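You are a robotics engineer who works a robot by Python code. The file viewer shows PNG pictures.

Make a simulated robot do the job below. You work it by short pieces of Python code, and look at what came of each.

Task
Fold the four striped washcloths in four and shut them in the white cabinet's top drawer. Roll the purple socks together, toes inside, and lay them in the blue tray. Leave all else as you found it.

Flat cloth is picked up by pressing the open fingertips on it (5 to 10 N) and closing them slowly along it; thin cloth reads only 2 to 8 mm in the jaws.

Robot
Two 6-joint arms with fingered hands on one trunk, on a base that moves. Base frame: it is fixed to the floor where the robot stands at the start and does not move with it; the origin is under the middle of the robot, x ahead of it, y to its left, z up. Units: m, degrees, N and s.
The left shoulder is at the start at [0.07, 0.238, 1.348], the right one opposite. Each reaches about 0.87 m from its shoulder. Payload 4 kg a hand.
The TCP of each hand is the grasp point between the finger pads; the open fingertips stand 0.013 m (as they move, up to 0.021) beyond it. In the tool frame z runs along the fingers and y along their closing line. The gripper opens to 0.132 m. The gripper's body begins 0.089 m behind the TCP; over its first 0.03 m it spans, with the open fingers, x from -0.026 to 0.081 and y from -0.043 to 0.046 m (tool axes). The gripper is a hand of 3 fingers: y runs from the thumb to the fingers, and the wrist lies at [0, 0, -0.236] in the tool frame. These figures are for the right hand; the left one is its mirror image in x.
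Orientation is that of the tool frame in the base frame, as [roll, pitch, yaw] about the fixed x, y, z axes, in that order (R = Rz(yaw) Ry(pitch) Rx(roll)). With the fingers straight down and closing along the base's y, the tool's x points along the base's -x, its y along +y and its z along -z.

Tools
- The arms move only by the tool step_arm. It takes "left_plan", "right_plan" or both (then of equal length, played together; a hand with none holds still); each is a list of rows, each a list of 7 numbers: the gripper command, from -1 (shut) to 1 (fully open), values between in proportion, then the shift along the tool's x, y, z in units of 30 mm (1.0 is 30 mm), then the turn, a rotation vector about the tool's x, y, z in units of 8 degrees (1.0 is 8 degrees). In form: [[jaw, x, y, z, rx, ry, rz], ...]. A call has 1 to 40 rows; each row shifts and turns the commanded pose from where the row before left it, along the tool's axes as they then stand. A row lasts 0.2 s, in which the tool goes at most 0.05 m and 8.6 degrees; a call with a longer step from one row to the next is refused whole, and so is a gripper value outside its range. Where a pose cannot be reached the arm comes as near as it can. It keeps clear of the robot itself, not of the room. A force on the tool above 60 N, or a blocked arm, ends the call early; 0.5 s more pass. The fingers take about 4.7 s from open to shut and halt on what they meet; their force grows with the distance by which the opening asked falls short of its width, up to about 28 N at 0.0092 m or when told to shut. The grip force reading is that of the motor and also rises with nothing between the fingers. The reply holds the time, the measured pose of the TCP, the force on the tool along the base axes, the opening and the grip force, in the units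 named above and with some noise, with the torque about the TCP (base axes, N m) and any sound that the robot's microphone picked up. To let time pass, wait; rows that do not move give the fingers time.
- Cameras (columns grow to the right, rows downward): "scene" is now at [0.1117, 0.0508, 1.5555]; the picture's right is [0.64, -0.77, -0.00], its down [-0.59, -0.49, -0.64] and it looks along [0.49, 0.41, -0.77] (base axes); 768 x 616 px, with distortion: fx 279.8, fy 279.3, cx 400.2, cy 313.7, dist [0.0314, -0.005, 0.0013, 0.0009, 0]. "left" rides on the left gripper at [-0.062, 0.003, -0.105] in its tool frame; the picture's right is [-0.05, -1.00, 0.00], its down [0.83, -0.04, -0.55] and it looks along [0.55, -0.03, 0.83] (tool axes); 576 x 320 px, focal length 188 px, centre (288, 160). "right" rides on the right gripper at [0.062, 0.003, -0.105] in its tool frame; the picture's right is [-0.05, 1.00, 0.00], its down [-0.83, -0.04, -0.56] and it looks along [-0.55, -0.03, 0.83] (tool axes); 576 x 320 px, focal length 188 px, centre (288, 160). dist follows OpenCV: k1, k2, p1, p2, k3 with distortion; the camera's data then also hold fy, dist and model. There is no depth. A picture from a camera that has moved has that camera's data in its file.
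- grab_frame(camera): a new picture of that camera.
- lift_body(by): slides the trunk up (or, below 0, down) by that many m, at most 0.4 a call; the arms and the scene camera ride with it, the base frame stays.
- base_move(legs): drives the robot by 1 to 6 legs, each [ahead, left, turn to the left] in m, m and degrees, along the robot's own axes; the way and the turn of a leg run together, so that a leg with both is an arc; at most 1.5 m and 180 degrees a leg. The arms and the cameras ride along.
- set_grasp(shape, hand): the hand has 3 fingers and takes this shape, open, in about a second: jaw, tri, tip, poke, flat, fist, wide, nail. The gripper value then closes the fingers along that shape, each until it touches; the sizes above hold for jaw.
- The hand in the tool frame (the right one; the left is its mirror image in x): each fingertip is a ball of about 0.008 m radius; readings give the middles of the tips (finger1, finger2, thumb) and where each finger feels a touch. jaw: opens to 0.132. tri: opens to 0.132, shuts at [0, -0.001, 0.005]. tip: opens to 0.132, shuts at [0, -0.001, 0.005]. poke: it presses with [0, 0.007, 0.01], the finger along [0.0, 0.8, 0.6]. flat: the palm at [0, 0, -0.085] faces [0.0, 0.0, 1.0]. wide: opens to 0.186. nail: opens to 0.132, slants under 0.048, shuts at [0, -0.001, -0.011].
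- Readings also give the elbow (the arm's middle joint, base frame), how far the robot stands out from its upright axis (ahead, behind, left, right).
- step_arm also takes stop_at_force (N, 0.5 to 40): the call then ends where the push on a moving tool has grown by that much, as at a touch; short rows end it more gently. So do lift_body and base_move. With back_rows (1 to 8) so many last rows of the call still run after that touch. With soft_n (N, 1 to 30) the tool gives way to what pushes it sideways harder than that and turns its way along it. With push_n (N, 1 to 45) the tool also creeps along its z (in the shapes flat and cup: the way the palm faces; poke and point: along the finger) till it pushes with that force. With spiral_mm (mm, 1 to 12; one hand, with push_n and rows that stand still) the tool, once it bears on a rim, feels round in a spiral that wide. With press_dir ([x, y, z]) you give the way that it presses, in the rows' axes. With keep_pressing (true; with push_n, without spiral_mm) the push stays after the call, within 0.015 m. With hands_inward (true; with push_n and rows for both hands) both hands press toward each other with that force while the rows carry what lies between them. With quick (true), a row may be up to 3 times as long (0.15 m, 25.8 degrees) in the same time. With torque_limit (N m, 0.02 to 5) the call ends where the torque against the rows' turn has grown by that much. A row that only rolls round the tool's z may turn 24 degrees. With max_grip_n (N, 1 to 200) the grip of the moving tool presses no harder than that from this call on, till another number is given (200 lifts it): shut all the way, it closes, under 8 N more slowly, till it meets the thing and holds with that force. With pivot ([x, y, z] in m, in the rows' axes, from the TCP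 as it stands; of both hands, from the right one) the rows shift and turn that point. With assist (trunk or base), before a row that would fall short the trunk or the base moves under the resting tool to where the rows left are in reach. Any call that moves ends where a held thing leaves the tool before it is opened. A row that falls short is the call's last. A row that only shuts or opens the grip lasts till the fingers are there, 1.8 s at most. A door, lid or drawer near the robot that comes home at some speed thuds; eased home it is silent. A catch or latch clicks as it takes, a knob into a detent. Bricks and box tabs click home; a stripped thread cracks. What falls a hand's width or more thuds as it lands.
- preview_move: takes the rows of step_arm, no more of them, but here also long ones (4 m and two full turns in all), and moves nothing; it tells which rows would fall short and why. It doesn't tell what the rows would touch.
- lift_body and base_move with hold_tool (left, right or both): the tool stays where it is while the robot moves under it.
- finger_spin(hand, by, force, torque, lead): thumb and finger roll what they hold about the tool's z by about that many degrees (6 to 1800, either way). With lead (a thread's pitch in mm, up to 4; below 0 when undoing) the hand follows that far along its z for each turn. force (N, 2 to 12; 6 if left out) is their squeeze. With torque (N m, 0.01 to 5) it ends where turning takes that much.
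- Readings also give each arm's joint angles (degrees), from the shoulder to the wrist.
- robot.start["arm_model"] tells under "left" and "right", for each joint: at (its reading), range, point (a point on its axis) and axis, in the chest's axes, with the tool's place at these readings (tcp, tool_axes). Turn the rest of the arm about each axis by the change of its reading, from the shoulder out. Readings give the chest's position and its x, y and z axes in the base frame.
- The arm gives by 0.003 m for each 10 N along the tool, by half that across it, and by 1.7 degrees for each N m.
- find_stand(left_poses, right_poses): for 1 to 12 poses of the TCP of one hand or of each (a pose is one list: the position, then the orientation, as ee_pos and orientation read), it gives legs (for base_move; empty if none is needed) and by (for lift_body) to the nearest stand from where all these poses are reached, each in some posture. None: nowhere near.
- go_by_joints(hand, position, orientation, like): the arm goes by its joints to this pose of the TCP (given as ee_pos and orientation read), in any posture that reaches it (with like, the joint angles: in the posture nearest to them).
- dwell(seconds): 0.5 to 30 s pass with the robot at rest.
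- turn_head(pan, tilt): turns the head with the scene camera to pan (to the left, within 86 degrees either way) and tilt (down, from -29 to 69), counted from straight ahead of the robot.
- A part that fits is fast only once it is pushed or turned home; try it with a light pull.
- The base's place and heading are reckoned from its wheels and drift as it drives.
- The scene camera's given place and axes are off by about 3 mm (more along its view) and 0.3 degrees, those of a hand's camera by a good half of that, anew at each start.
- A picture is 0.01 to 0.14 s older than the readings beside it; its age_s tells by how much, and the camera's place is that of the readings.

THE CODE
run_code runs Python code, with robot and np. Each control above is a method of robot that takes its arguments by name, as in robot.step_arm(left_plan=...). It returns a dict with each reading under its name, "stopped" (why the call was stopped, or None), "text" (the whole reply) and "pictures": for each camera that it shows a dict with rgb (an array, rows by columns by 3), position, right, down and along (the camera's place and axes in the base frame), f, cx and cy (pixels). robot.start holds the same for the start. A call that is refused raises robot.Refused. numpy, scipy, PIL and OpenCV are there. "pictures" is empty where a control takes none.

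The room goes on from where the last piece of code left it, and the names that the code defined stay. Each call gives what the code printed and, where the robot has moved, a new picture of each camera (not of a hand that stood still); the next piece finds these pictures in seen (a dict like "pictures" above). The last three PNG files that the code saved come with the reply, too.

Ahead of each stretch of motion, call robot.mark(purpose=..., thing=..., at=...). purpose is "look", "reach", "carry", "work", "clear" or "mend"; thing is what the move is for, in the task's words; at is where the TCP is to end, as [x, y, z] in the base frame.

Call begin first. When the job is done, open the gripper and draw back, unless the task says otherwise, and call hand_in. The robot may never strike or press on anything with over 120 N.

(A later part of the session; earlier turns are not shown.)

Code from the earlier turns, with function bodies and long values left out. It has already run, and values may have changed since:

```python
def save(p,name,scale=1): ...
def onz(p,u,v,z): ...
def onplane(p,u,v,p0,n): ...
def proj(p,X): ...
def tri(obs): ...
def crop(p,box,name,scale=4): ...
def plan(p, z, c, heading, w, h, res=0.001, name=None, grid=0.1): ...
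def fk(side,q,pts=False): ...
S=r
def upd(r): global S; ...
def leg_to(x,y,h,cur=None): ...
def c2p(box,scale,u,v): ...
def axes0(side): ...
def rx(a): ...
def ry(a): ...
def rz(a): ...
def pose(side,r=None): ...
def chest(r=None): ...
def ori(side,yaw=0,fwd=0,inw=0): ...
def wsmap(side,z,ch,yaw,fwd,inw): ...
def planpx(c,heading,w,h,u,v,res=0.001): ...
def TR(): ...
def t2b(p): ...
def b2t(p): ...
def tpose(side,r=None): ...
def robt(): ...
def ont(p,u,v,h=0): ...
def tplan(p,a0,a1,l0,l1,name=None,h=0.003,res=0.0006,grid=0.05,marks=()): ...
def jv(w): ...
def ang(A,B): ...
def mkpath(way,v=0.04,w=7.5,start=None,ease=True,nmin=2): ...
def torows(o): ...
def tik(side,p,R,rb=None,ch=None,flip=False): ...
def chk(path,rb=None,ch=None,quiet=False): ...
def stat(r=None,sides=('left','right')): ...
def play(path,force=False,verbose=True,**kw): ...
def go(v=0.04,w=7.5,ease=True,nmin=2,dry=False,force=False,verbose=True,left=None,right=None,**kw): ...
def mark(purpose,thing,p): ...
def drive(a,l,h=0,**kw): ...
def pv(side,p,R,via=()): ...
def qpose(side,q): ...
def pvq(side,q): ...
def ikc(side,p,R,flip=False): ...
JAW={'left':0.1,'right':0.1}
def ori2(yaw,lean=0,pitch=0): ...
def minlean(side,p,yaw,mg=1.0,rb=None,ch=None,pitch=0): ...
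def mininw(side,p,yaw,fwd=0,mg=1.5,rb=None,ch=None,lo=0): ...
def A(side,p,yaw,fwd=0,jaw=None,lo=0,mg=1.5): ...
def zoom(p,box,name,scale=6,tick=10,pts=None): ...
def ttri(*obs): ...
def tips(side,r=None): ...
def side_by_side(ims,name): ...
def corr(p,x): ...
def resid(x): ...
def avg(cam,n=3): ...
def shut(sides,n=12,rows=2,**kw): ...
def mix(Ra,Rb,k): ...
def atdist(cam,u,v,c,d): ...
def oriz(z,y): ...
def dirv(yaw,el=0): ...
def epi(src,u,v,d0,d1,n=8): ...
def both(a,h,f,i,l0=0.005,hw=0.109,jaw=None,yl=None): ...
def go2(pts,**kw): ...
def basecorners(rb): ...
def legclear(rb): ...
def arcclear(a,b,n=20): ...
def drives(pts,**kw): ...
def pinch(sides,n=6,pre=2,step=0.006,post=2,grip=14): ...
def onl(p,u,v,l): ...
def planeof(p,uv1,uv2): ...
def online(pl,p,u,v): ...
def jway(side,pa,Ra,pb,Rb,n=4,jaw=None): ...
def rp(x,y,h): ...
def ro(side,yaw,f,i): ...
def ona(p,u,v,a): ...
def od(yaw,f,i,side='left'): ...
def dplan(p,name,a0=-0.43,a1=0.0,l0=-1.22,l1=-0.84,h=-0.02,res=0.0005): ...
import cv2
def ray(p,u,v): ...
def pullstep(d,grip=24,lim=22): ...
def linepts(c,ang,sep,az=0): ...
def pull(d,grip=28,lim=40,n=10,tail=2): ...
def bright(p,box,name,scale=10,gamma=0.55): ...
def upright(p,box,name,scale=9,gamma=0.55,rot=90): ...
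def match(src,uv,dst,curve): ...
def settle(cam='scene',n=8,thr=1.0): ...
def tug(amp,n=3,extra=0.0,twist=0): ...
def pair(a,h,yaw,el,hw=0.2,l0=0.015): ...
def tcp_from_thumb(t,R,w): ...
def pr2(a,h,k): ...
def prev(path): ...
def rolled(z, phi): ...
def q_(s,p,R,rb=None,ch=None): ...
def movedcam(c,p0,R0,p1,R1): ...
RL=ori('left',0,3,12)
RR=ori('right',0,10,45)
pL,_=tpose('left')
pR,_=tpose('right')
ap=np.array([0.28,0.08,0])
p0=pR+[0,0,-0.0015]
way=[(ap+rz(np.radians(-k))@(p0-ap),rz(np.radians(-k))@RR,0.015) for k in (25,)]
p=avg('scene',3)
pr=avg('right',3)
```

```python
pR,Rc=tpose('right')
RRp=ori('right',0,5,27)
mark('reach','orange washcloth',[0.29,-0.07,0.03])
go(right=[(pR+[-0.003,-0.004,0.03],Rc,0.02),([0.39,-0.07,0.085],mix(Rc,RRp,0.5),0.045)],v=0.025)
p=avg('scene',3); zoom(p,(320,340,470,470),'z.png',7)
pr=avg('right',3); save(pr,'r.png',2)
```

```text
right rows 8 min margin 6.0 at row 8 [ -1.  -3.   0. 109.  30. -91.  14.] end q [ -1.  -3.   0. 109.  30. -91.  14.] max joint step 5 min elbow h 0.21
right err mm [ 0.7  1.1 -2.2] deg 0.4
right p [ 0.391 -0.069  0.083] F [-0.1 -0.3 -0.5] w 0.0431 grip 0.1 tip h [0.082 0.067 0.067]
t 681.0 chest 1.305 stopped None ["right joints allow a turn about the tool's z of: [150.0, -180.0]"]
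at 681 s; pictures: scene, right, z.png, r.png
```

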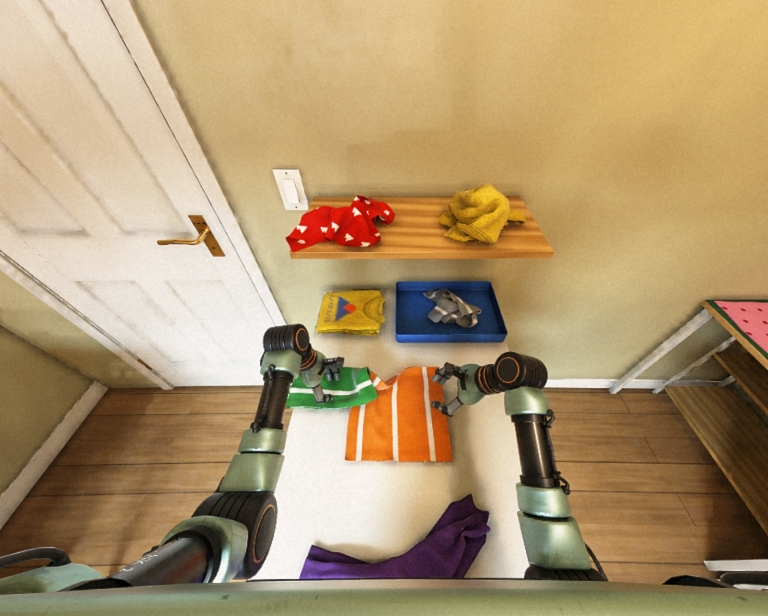

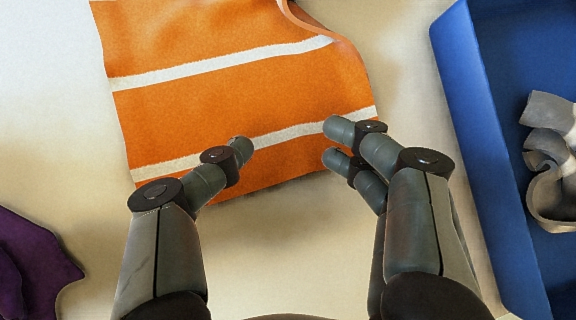

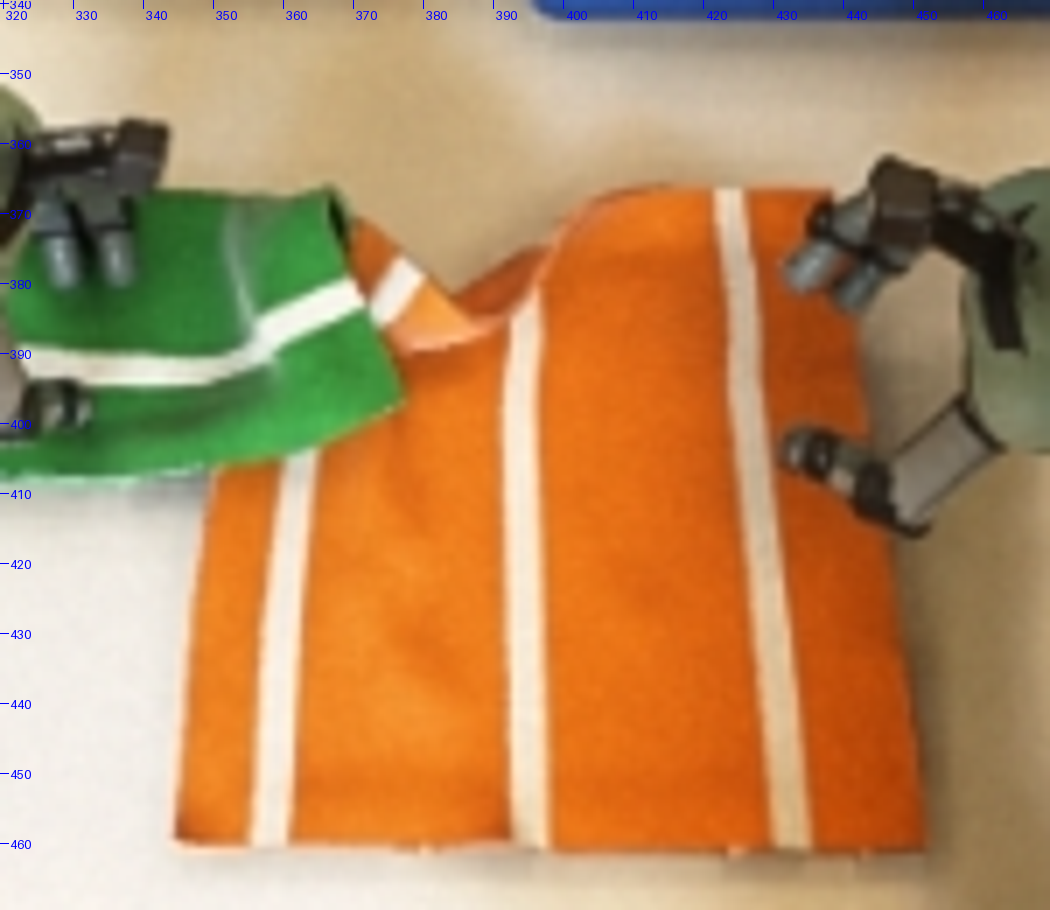

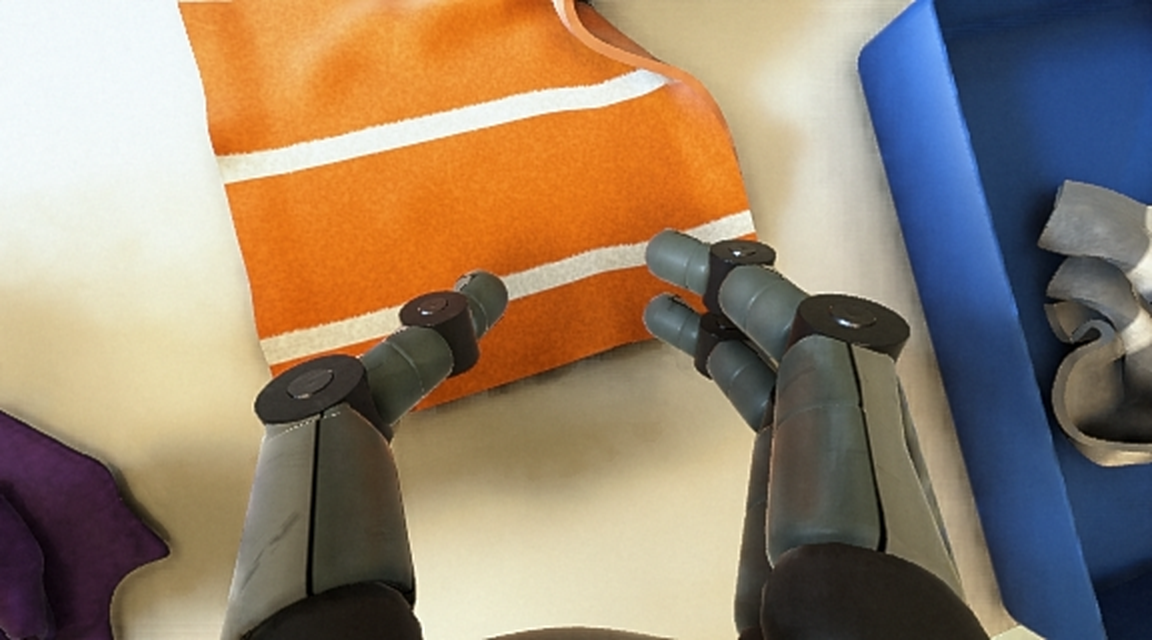

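```python
Rs=rolled(dirv(88,-36),0)
mark('work','orange washcloth',[0.41,0.0,0.055])
go(right=[([0.41,0.0,0.055],Rs,0.02)],v=0.03)
pr=avg('right',4); save(pr,'r.png',2.2)
zoom(pr,(180,0,400,150),'z.png',6)
```

```text
right rows 6 min margin 6.0 at row 1 [ -0.  -3.   0. 106.  32. -91.  14.] end q [ 10.  -3.   0.  80.  51. -88.   2.] max joint step 7 min elbow h 0.21
right err mm [-1.5 -0.1 -0.3] deg 0.2
right p [ 0.408 -0.     0.055] F [ 0.4 -0.4 -0.7] w 0.021 grip 0.2 tip h [0.053 0.034 0.045]
t 682.7 chest 1.305 stopped None ["right joints allow a turn about the tool's z of: [170.0, -170.0]"]
at 683 s; pictures: scene, right, r.png, z.png
```

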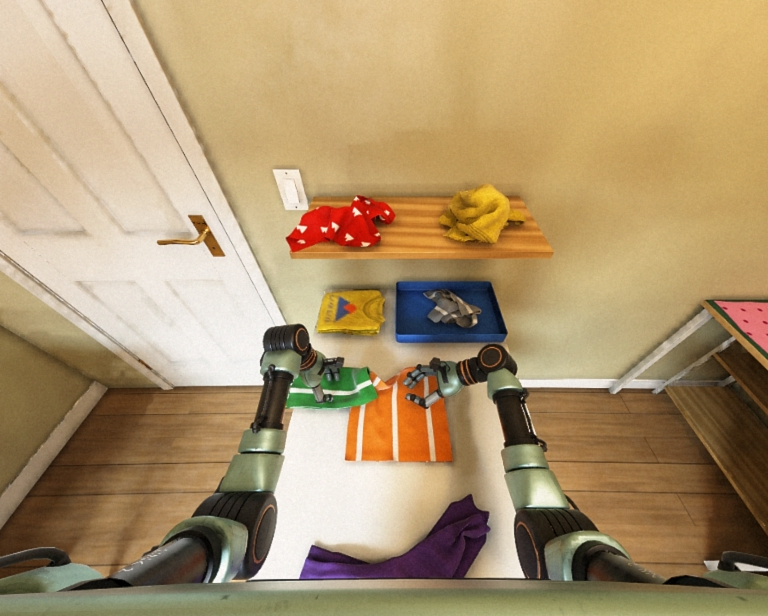

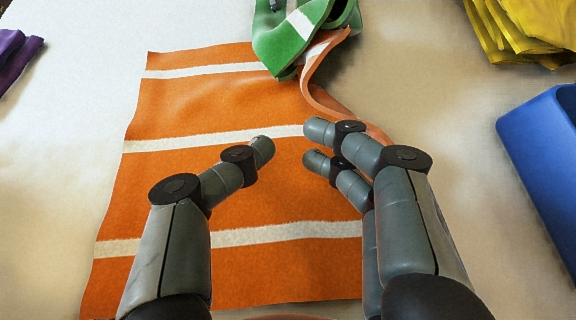

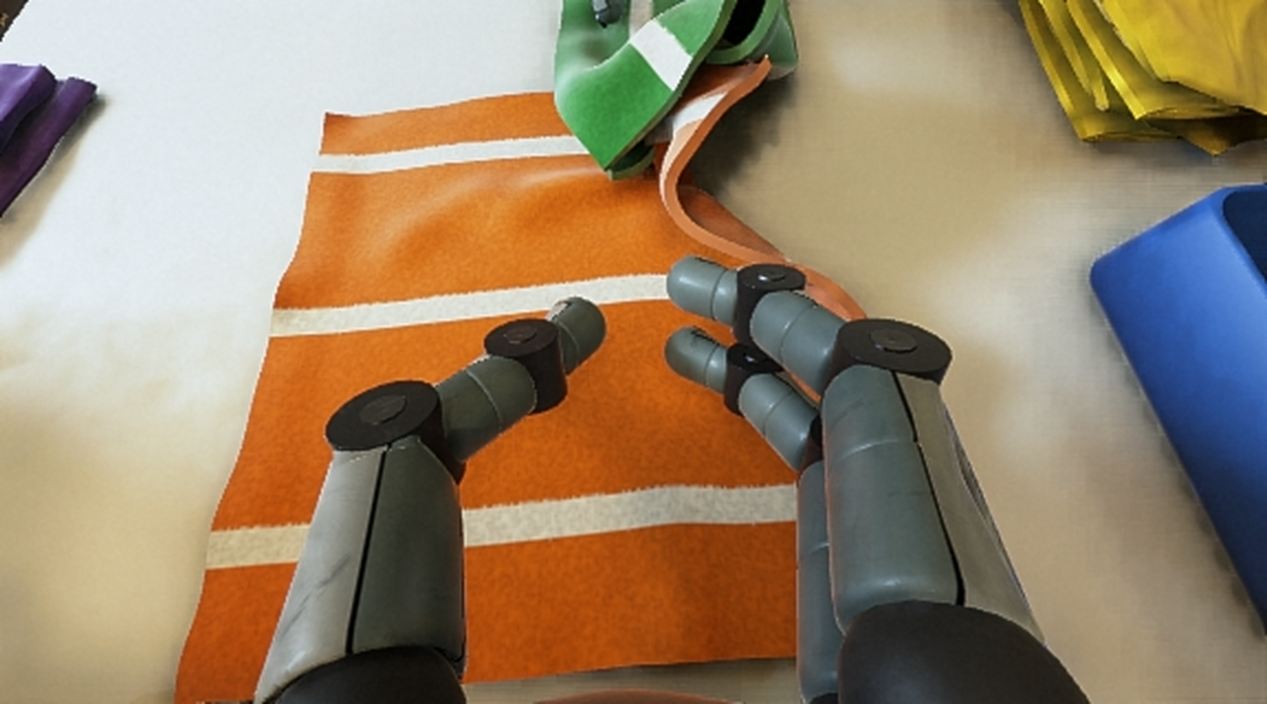

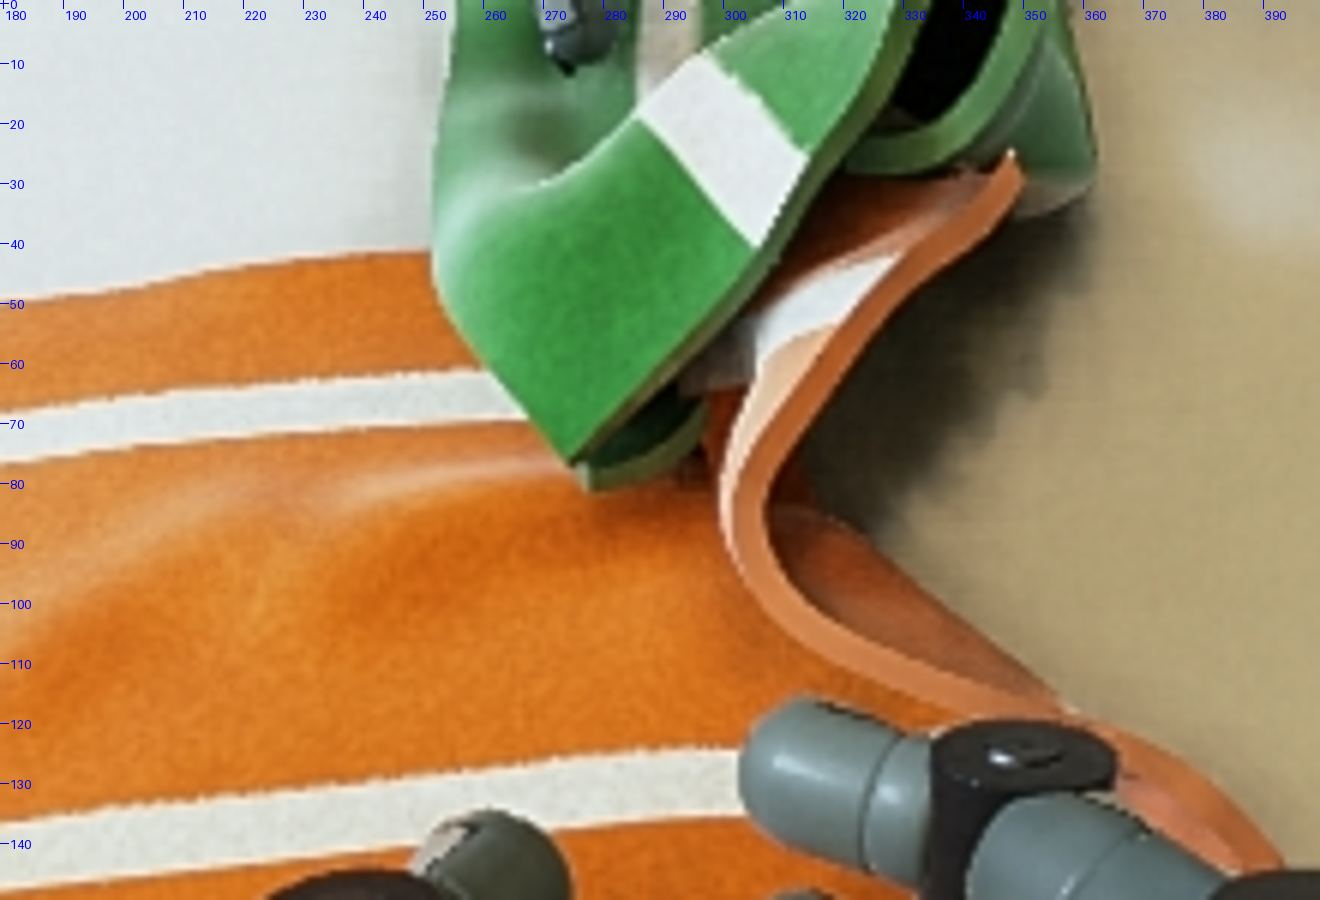

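```python
def thumb_at(P,R,w): return np.array(P)-R@np.array([0,-(w/2+0.009),0.004])
def Rsp(phi): return rolled(dirv(88,-36),phi)
PT=np.array([0.372,0.062,0.0125])
R0=Rsp(-35)
print(q_('right',thumb_at(PT,R0,0.012),R0),q_('right',thumb_at(PT,Rsp(-12),0.10),Rsp(-12)))
Rs2=lambda phi: rolled(dirv(85,-29),phi)
print(q_('right',thumb_at(PT,Rs2(-35),0.012),Rs2(-35)),q_('right',thumb_at(PT,Rs2(-12),0.10),Rs2(-12)))
Rs2=lambda phi: rolled(dirv(88,-22),phi)
print(q_('right',thumb_at(PT,Rs2(-35),0.012),Rs2(-35)),q_('right',thumb_at(PT,Rs2(-12),0.10),Rs2(-12)))
for el in (-36,-29,-22):
    R=rolled(dirv(88,el),-25); P=thumb_at(PT,R,0.05)
    print(el,[np.round((P+R@np.array(x))[2],3) for x in ([-0.028,-0.06,-0.03],[-0.028,-0.045,-0.089],[-0.028,-0.045,-0.138],[-0.04,-0.04,-0.236])])
```

```text
[  7 -12   0  77  43 -83 -37] m-2 [ 16 -10   0  66  44 -81 -14] m-1
[  5  -9   0  75  53 -79 -40] m0 [ 14  -8   0  65  55 -77 -18] m1
[  9  -7   0  66  63 -80 -47] m3 [ 19  -6   0  54  64 -79 -26] m4
-36 [np.float64(0.003), np.float64(0.043), np.float64(0.072), np.float64(0.122)]
-29 [np.float64(-0.003), np.float64(0.031), np.float64(0.055), np.float64(0.095)]
-22 [np.float64(-0.008), np.float64(0.019), np.float64(0.038), np.float64(0.066)]
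at 683 s; pictures: none, as the robot has not moved
```

```python
def Rsp(phi): return rolled(dirv(87,-30),phi)
PT=np.array([0.375,0.056,0.0125])
R0=Rsp(-27)
go(right=[(thumb_at(PT+[0,-0.02,0.022],R0,0.014),R0,0.014),(thumb_at(PT+[0,0,0.010],R0,0.014),R0,0.014)],v=0.025)
r=go(right=[(thumb_at(PT+[0,0,-0.006],R0,0.014),R0,0.014)],v=0.005,ease=False,stop_at_force=2.5)
print(tips('right'))
```

```text
right rows 7 min margin 0.7 at row 7 [  7.  -9.   0.  76.  52. -82. -31.] end q [  7.  -9.   0.  76.  52. -82. -31.] max joint step 8 min elbow h 0.21
right err mm [0.5 0.6 0.5] deg 0.1
right p [0.39  0.056 0.031] F [ 0.4 -0.4 -0.8] w 0.014 grip 0.1 tip h [0.036 0.017 0.015]
t 684.6 chest 1.305 stopped None ["right joints allow a turn about the tool's z of: [200.0, -140.0]"]
right rows 4 min margin 0.7 at row 1 [  7.  -9.   0.  75.  52. -81. -31.] end q [  8.  -8.   0.  72.  53. -80. -33.] max joint step 1 min elbow h 0.22
right err mm [ 0.2 -0.3  7.3] deg 0.1
right p [0.389 0.055 0.022] F [ 0.7 -0.3  0.3] w 0.014 grip 0.1 tip h [0.026 0.008 0.007]
t 685.9 chest 1.305 stopped stopped in row 4 (right hand): the force on the tool changed by as much as was asked; the commanded pose now lies on the row's line, as far along as the tool got ["right joints allow a turn about the tool's z of: [200.0, -140.0]", "stopped in row 4 (right hand): the force on the tool changed by as much as was asked; the commanded pose now lies on the row's line, as far along as the tool got"]
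[[0.398 0.067 0.034]
 [0.409 0.057 0.016]
 [0.376 0.056 0.015]]
at 686 s; pictures: scene, right
```

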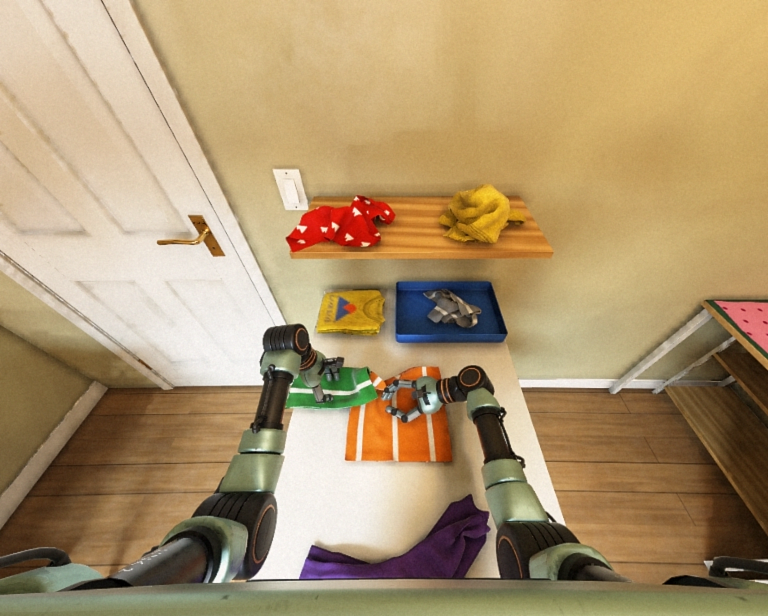

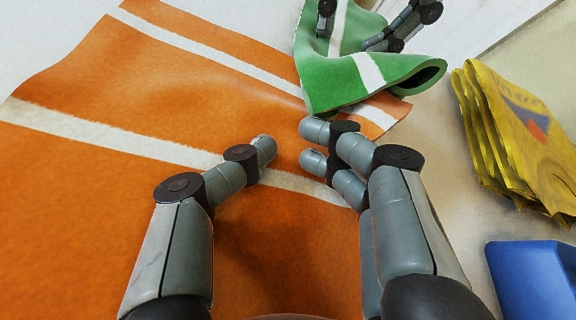

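```python
PT=np.array([0.376,0.056,0.0118])
way=[(thumb_at(PT,Rsp(ph),w),Rsp(ph),w) for w,ph in ((0.016,-27),(0.04,-19),(0.065,-14),(0.095,-10))]
path=go(right=way,v=0.0035,w=2,ease=False,dry=True); print(len(path['right']))
play(path); print(tips('right'))
p=avg('scene',3); zoom(p,(320,340,470,470),'z.png',7)
pr=avg('right',3); save(pr,'r.png',2)
```

```text
right rows 14 min margin 1.0 at row 1 [  8.  -8.   0.  72.  53. -81. -32.] end q [ 16.  -7.   0.  62.  54. -79. -17.] max joint step 2 min elbow h 0.22
15
right rows 14 min margin 1.0 at row 1 [  8.  -8.   0.  72.  53. -81. -32.] end q [ 16.  -7.   0.  62.  54. -79. -17.] max joint step 2 min elbow h 0.22
right err mm [0.2 0.2 1.3] deg 0.5
right p [0.432 0.055 0.024] F [ 0.1 -0.7  3.6] w 0.0977 grip 0.5 tip h [0.03  0.01  0.005]
t 689.2 chest 1.305 stopped None ["right joints allow a turn about the tool's z of: [180.0, -150.0]"]
[[0.486 0.067 0.038]
 [0.489 0.056 0.018]
 [0.371 0.056 0.013]]
at 689 s; pictures: scene, right, z.png, r.png
```

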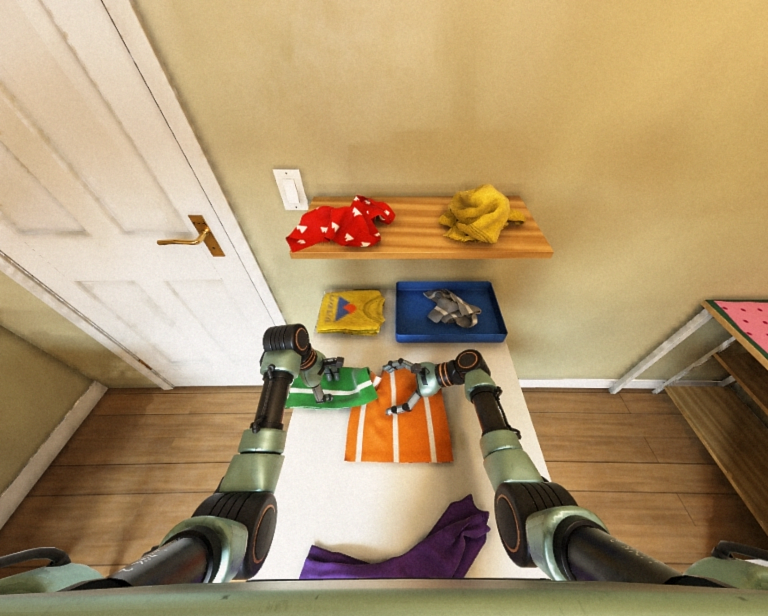

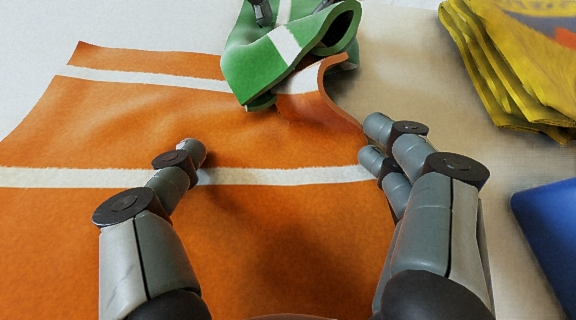

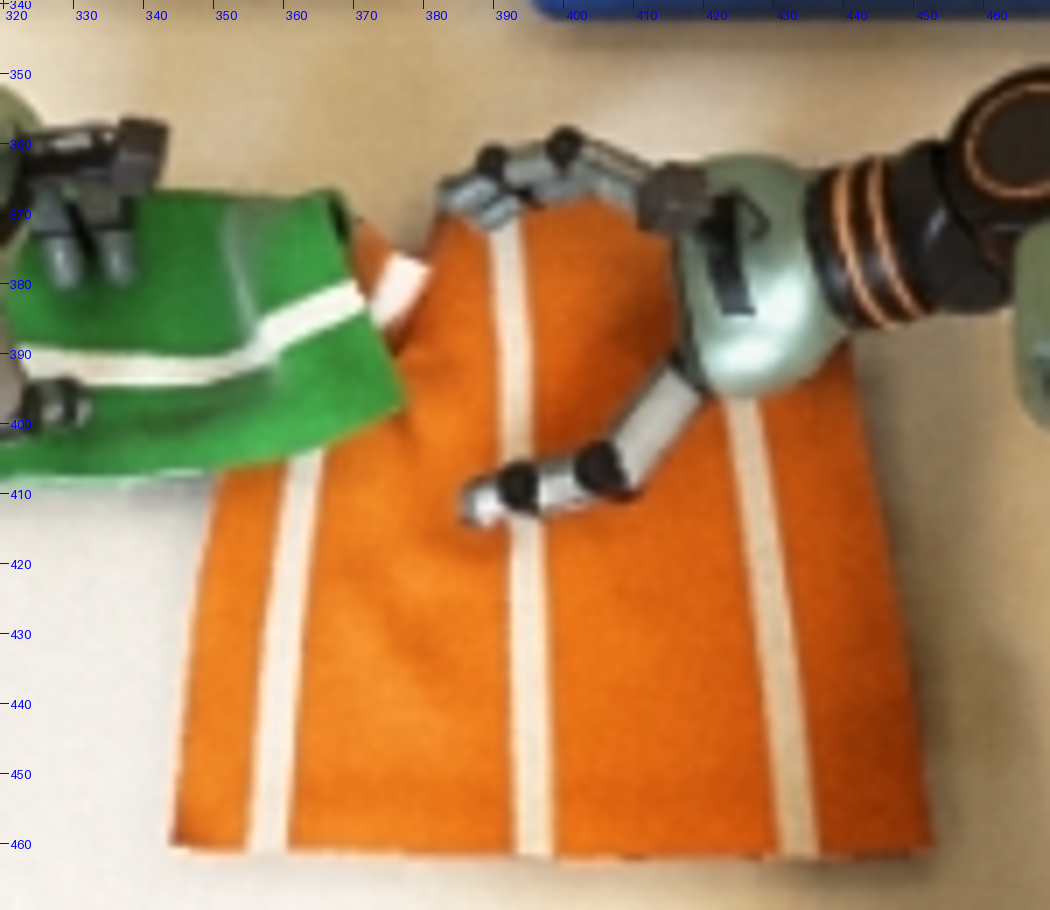

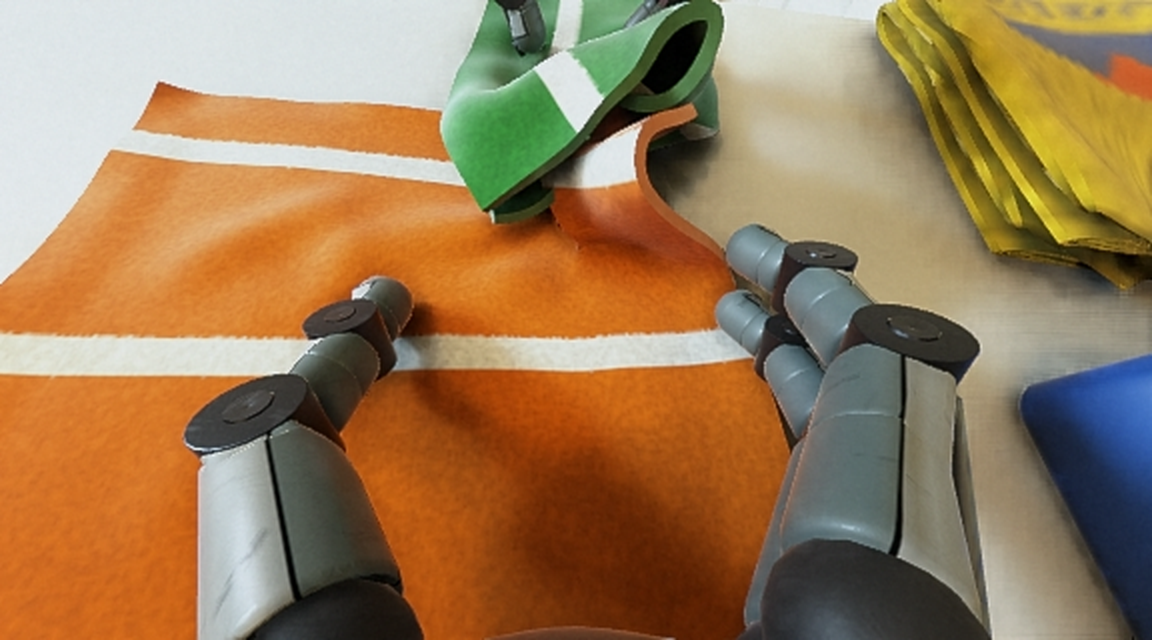

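```python
RLp=ori('left',0,4.5,24.5); RRp=ori('right',0,4.5,26.5)
print(q_('left',[0.289,0.134,0.016],RLp),q_('right',[0.288,-0.072,0.016],RRp))
pL,Rl=tpose('left'); pR,Rr=tpose('right')
mark('reach','orange washcloth',[0.288,-0.072,0.016])
go(left=[(pL+[0,0,0.035],Rl,0.045),([0.33,0.165,0.065],RLp,0.048),([0.289,0.134,0.034],RLp,0.048)],
   right=[(pR+[0,-0.015,0.035],Rr,0.09),([0.335,-0.05,0.065],mix(Rr,RRp,0.8),0.06),([0.288,-0.072,0.034],RRp,0.048)],v=0.025)
print(tips('left'),tips('right'))
p=avg('scene',3); zoom(p,(320,340,470,480),'z.png',7)
tplan(avg('left',2),0.2,0.4,0.0,0.22,'a.png',h=0.005,res=0.0004,marks=tips('left'))
tplan(avg('right',2),0.2,0.4,-0.16,0.06,'b.png',h=0.005,res=0.0004,marks=tips('right'))
```

```text
[-13  -8   0 112  17 -95  -1] m2 [-14  -9   0 112  18 -94  -1] m1
left rows 12 min margin 1.0 at row 12 [-13.  -8.   0. 115.  17. -98.  -0.] end q [-13.  -8.   0. 115.  17. -98.  -0.] max joint step 5 min elbow h 0.21
right rows 12 min margin -0.1 at row 12 [-13.  -9.   0. 115.  18. -98.  -1.] end q [-13.  -9.   0. 115.  18. -98.  -1.] max joint step 7 min elbow h 0.21
left err mm [145.6  81.4  23.6] deg 11.6
right err mm [142.8 108.1  21.9] deg 31.9
left p [0.435 0.215 0.058] F [ 1.   0.9 -0.2] w 0.0434 grip 0.0 tip h [0.048 0.043 0.044]
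right p [0.431 0.036 0.056] F [ 0.4 -0.  -0.8] w 0.0829 grip 0.1 tip h [0.064 0.043 0.039]
t 690.2 chest 1.305 stopped stopped in row 3 (right hand): the held thing left the tool; the commanded pose is now the measured one ["left joints allow a turn about the tool's z of: [170.0, -160.0]", "right joints allow a turn about the tool's z of: [180.0, -160.0]", 'stopped in row 3 (right hand): the held thing left the tool; the commanded pose is now the measured one']
[[0.464 0.203 0.056]
 [0.465 0.226 0.051]
 [0.405 0.215 0.052]] [[0.48  0.049 0.072]
 [0.483 0.036 0.051]
 [0.382 0.038 0.047]]
at 690 s; pictures: scene, right, left, z.png, a.png, b.png
```

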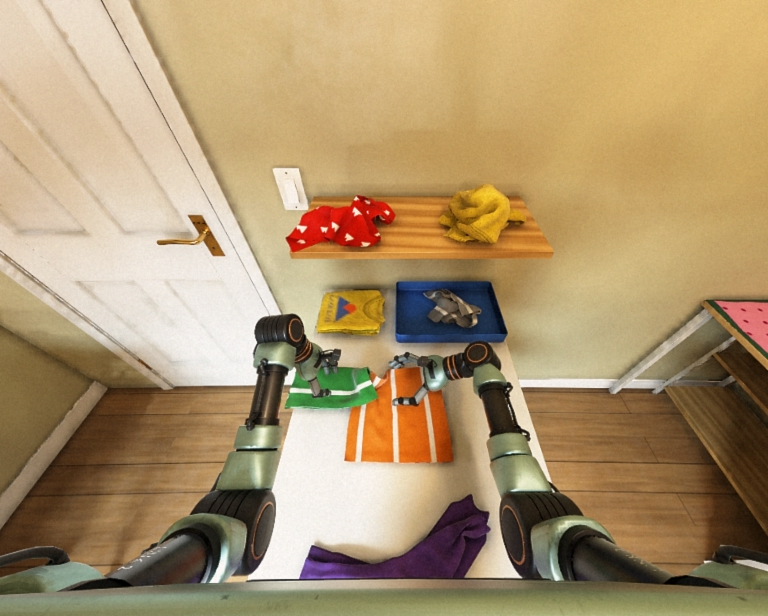

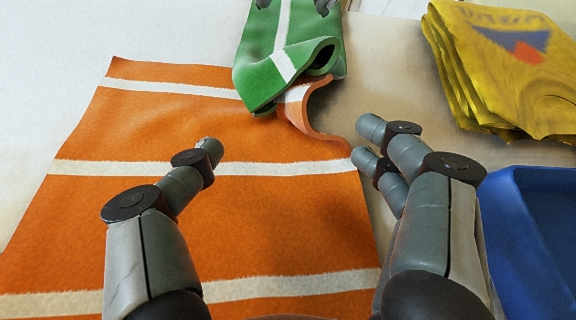

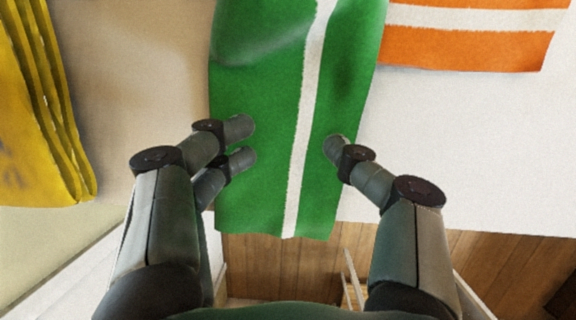

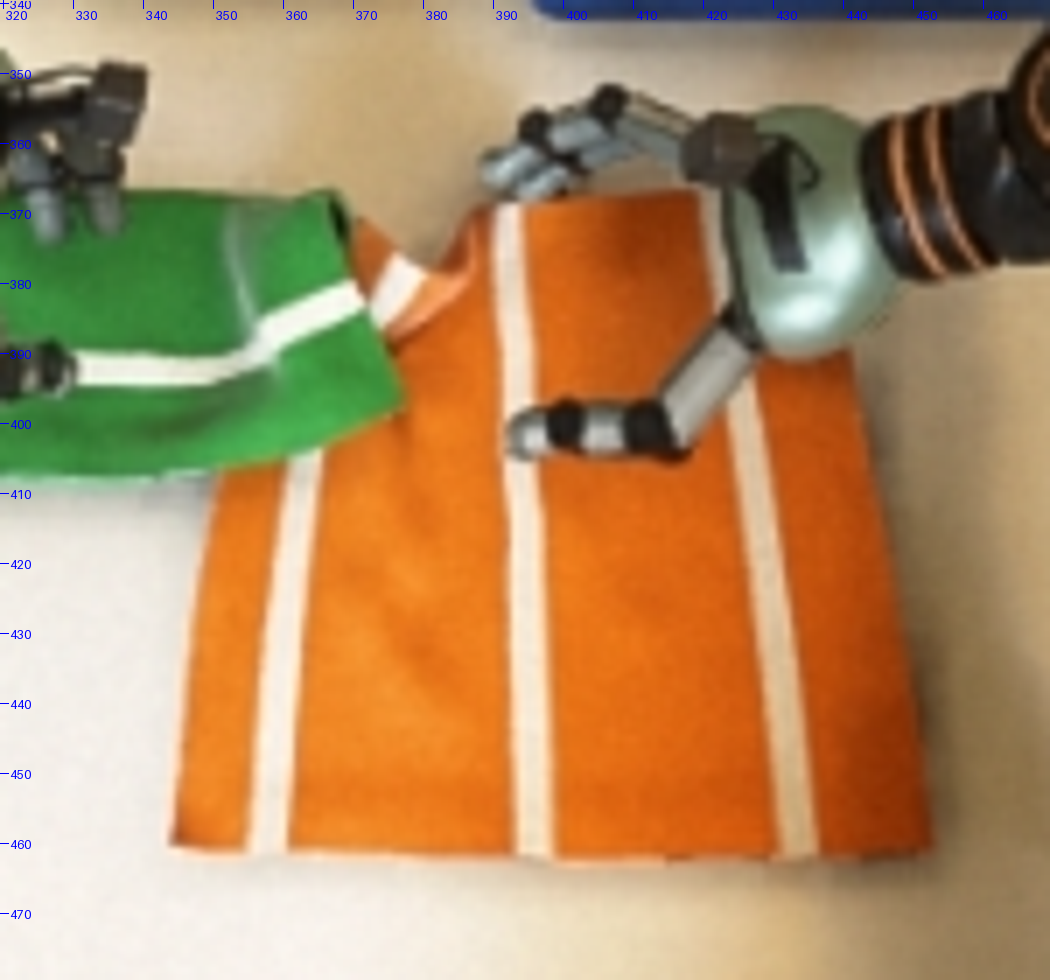

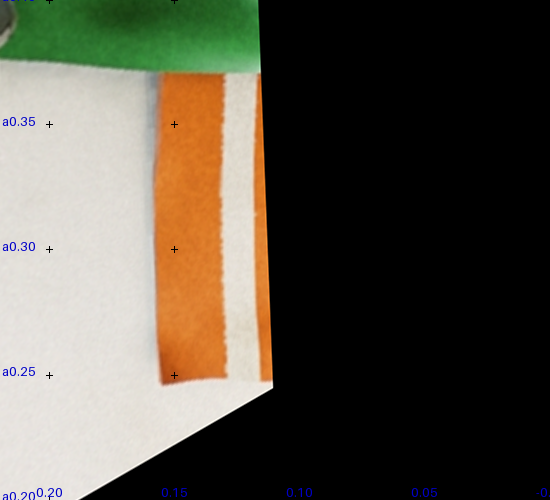

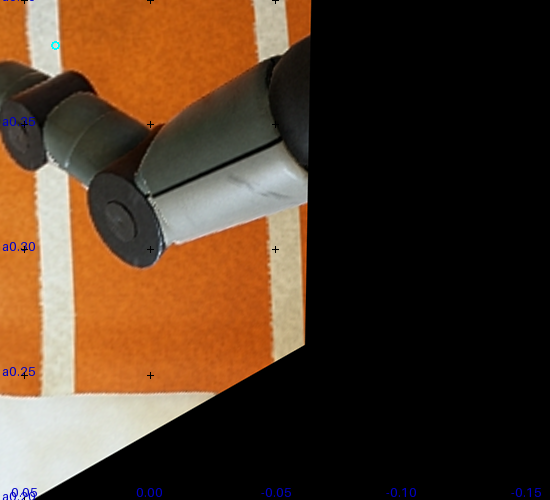

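```python
RLp=ori('left',0,4.5,25); RRp=ori('right',0,4.5,27)
pL,Rl=tpose('left'); pR,Rr=tpose('right'); JAW['left']=S['left_width']; JAW['right']=S['right_width']
go(left=[([0.33,0.165,0.068],RLp,0.048),([0.289,0.132,0.034],RLp,0.048)],
   right=[([0.335,-0.05,0.065],mix(Rr,RRp,0.8),0.06),([0.286,-0.074,0.034],RRp,0.048)],v=0.025)
print(tips('left'),tips('right'))
tplan(avg('left',2),0.2,0.4,0.0,0.22,'a.png',h=0.005,res=0.0004,marks=tips('left'))
tplan(avg('right',2),0.2,0.4,-0.16,0.06,'b.png',h=0.005,res=0.0004,marks=tips('right'))
```

```text
left rows 10 min margin 1.0 at row 10 [-13.  -8.   0. 115.  17. -98.  -0.] end q [-13.  -8.   0. 115.  17. -98.  -0.] max joint step 4 min elbow h 0.21
right rows 10 min margin 0.9 at row 10 [-14.  -8.   0. 115.  19. -97.  -0.] end q [-14.  -8.   0. 115.  19. -97.  -0.] max joint step 7 min elbow h 0.21
left err mm [-0.8  0.  -0.2] deg 0.3
right err mm [ 0.5 -0.9 -0.2] deg 0.4
left p [0.288 0.132 0.034] F [1.4 1.4 0.4] w 0.0465 grip 0.1 tip h [0.029 0.018 0.02 ]
right p [ 0.286 -0.075  0.034] F [-0.3  0.  -0.1] w 0.0468 grip 0.1 tip h [0.029 0.019 0.019]
t 692.7 chest 1.305 stopped None ["left joints allow a turn about the tool's z of: [170.0, -170.0]", "right joints allow a turn about the tool's z of: [170.0, -170.0]"]
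[[0.32  0.119 0.037]
 [0.322 0.141 0.026]
 [0.256 0.131 0.028]] [[ 0.319 -0.061  0.037]
 [ 0.319 -0.083  0.027]
 [ 0.254 -0.073  0.027]]
at 693 s; pictures: scene, right, left, a.png, b.png
```

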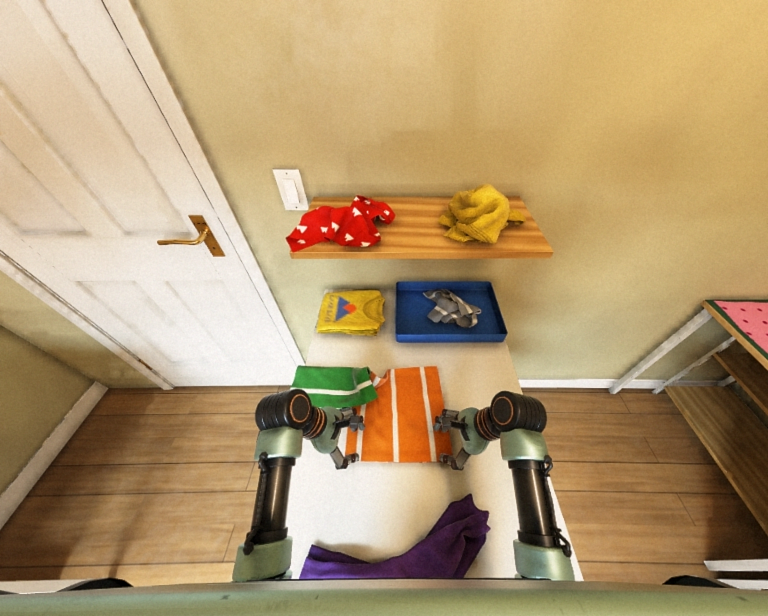

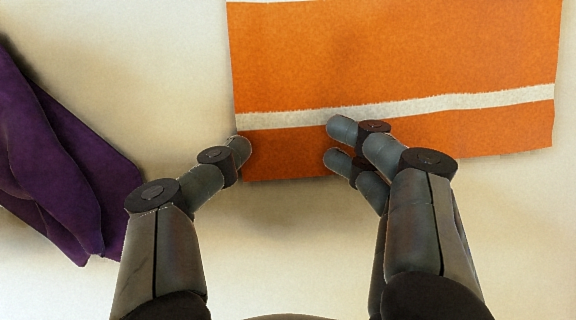

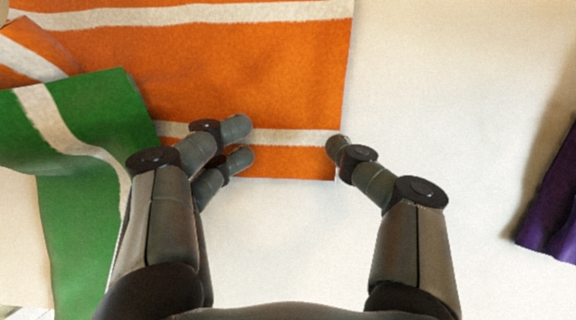

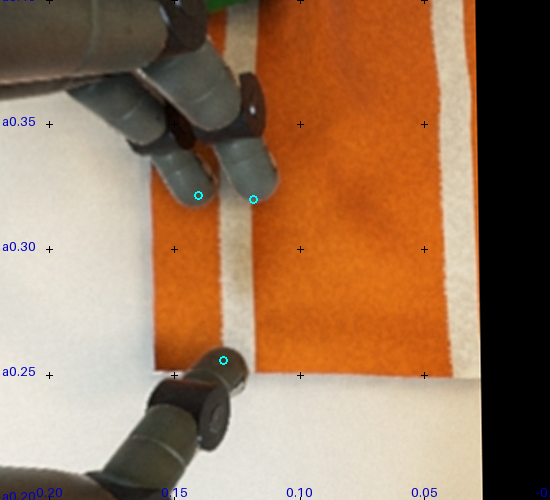

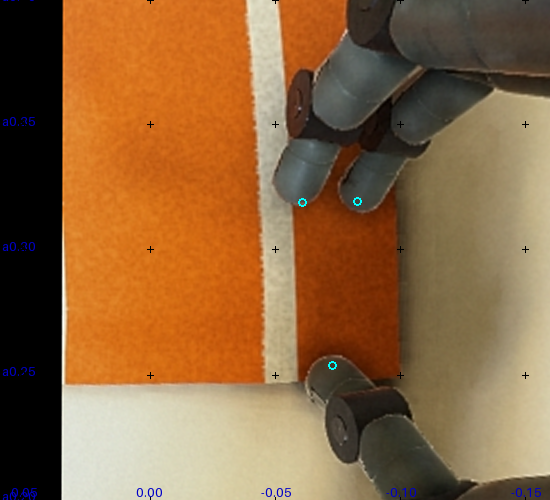

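```python
RLp=ori('left',0,6,25); RRp=ori('right',0,6,27)
go(left=[([0.293,0.132,0.0215],RLp,0.048)],right=[([0.289,-0.074,0.0215],RRp,0.048)],v=0.008,verbose=False)
print(tips('left'),tips('right'))
sides=('left','right')
N=9
rows={}
for s,R0,R1 in (('left',RLp,ori('left',0,11,25)),('right',RRp,ori('right',0,11,27))):
    rv=cv2.Rodrigues(R0.T@R1)[0].ravel(); rv=np.degrees(rv)/8/ (N-3)
    rr=[[jv(0.048),0,0,0,0,0,0]]*3
    for i in range(N):
        rr.append([jv(0.048*(1-(i+1)/N)),0,0,0]+(list(rv) if i>=2 and i<N-1 else [0,0,0]))
    rr+= [[-1,0,0,0,0,0,0]]*2
    rows[s+'_plan']=[[float(x) for x in r_] for r_ in rr]
r=upd(robot.step_arm(**rows,push_n=6,max_grip_n=14))
stat(r,sides); print(tips('left'),tips('right'))
save(avg('left',2),'l.png',2); save(avg('right',2),'r.png',2)
```

```text
[[0.325 0.119 0.026]
 [0.327 0.141 0.015]
 [0.261 0.131 0.015]] [[ 0.321 -0.06   0.026]
 [ 0.321 -0.082  0.016]
 [ 0.256 -0.071  0.014]]
left p [0.294 0.129 0.019] F [2.2 2.2 7.1] w 0.0087 grip 13.7 tip h [0.013 0.004 0.007]
right p [ 0.29  -0.071  0.019] F [-0.1 -0.5  7.4] w 0.0081 grip 14.3 tip h [0.015 0.005 0.009]
t 698.9 chest 1.305 stopped None ['left_mean force: [-2.45, 1.76, 6.52]', 'right_mean force: [0.67, 0.08, 7.04]', "left joints allow a turn about the tool's z of: [160.0, -170.0]", "right joints allow a turn about the tool's z of: [170.0, -160.0]"]
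[[0.303 0.117 0.021]
 [0.307 0.139 0.012]
 [0.287 0.129 0.016]] [[ 0.297 -0.058  0.023]
 [ 0.302 -0.08   0.013]
 [ 0.283 -0.071  0.017]]
at 699 s; pictures: scene, right, left, l.png, r.png
```

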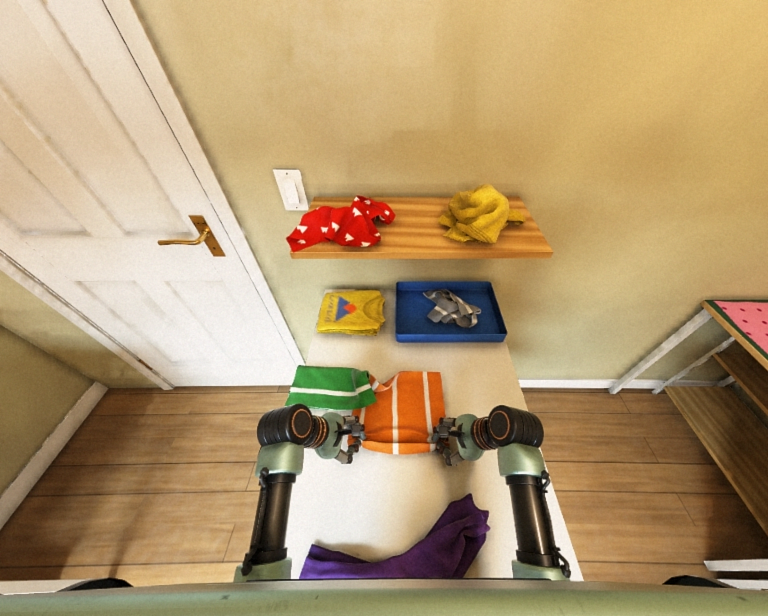

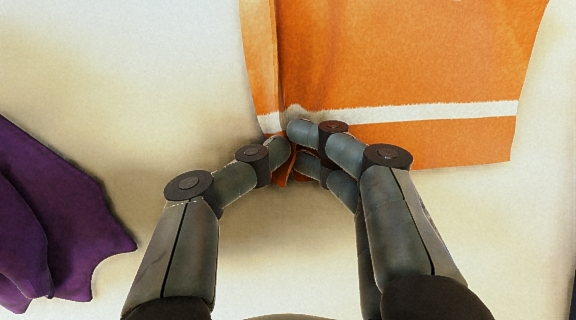

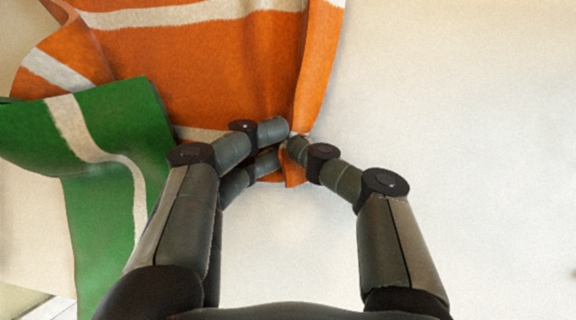

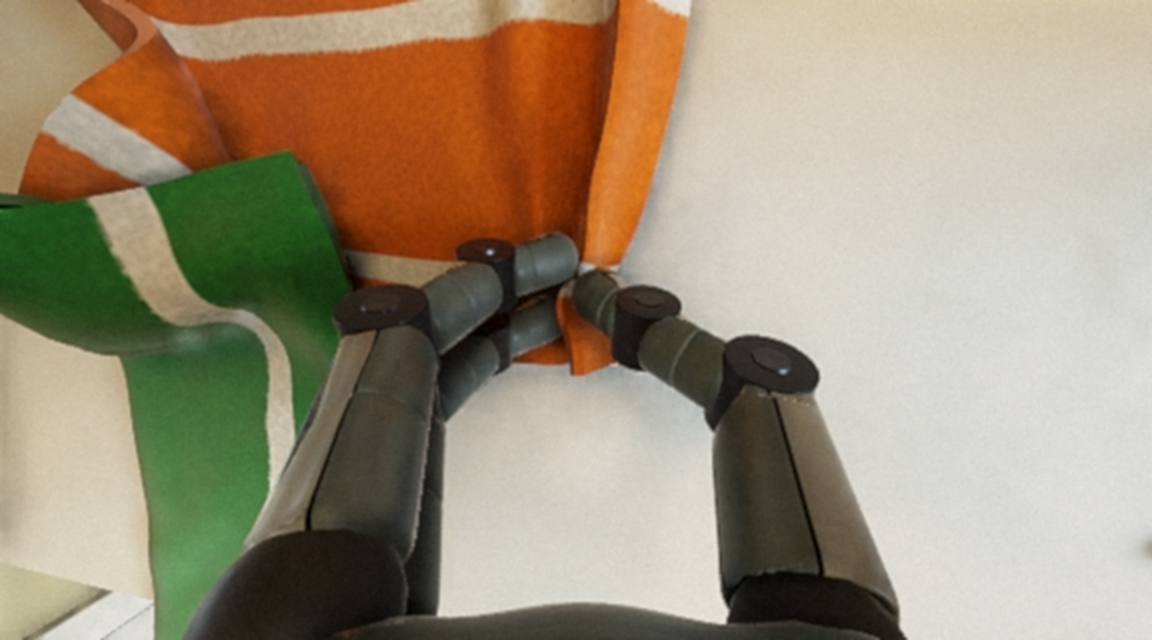

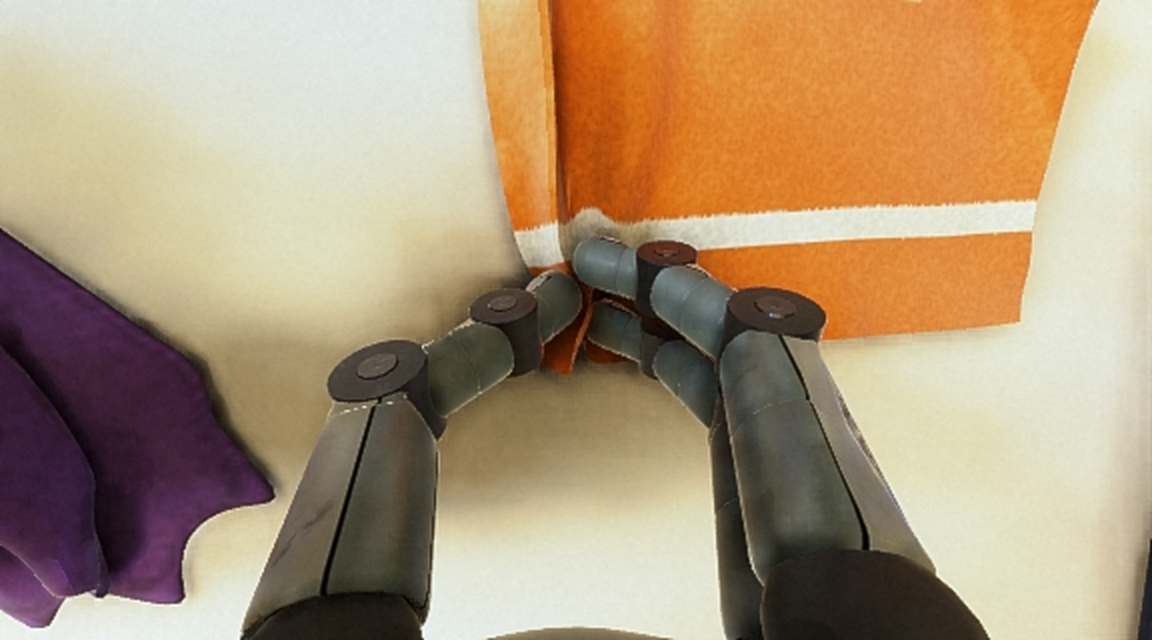

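```python
JAW['left']=JAW['right']=0
def OL(f,i=25): return ori('left',0,f,i)
def OR(f,i=27): return ori('right',0,f,i)
mark('work','orange washcloth',[0.455,-0.074,0.04])
wl=[([0.296,0.132,0.05],OL(9,27),0),([0.32,0.133,0.09],OL(5,28),0),([0.375,0.133,0.108],OL(0,28),0)]
wr=[([0.293,-0.073,0.05],OR(9,29),0),([0.318,-0.074,0.088],OR(5,30),0),([0.373,-0.074,0.102],OR(0,30),0)]
go(left=wl,right=wr,v=0.014,max_grip_n=14)
p=avg('scene',3); zoom(p,(300,330,480,470),'z.png',6)
```

```text
left rows 12 min margin 0.6 at row 1 [-17.  -9.   0. 116.  18. -89.  -4.] end q [   8.   -4.    0.  106.   26. -112.   11.] max joint step 3 min elbow h 0.21
right rows 12 min margin 0.2 at row 1 [-17.  -9.   0. 115.  19. -89.  -5.] end q [   7.   -4.    0.  105.   27. -110.   10.] max joint step 3 min elbow h 0.21
left err mm [ 0.6 -0.3 -3. ] deg 0.4
right err mm [-0.2  1.  -4.3] deg 0.7
left p [0.376 0.133 0.105] F [2.  1.6 0.1] w 0.0059 grip 6.4 tip h [0.099 0.087 0.095]
right p [ 0.373 -0.073  0.098] F [-0.2  0.3 -0.3] w 0.0034 grip 13.6 tip h [0.092 0.08  0.088]
t 701.7 chest 1.305 stopped None ["left joints allow a turn about the tool's z of: [180.0, -160.0]", "right joints allow a turn about the tool's z of: [160.0, -180.0]"]
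at 702 s; pictures: scene, right, left, z.png
```

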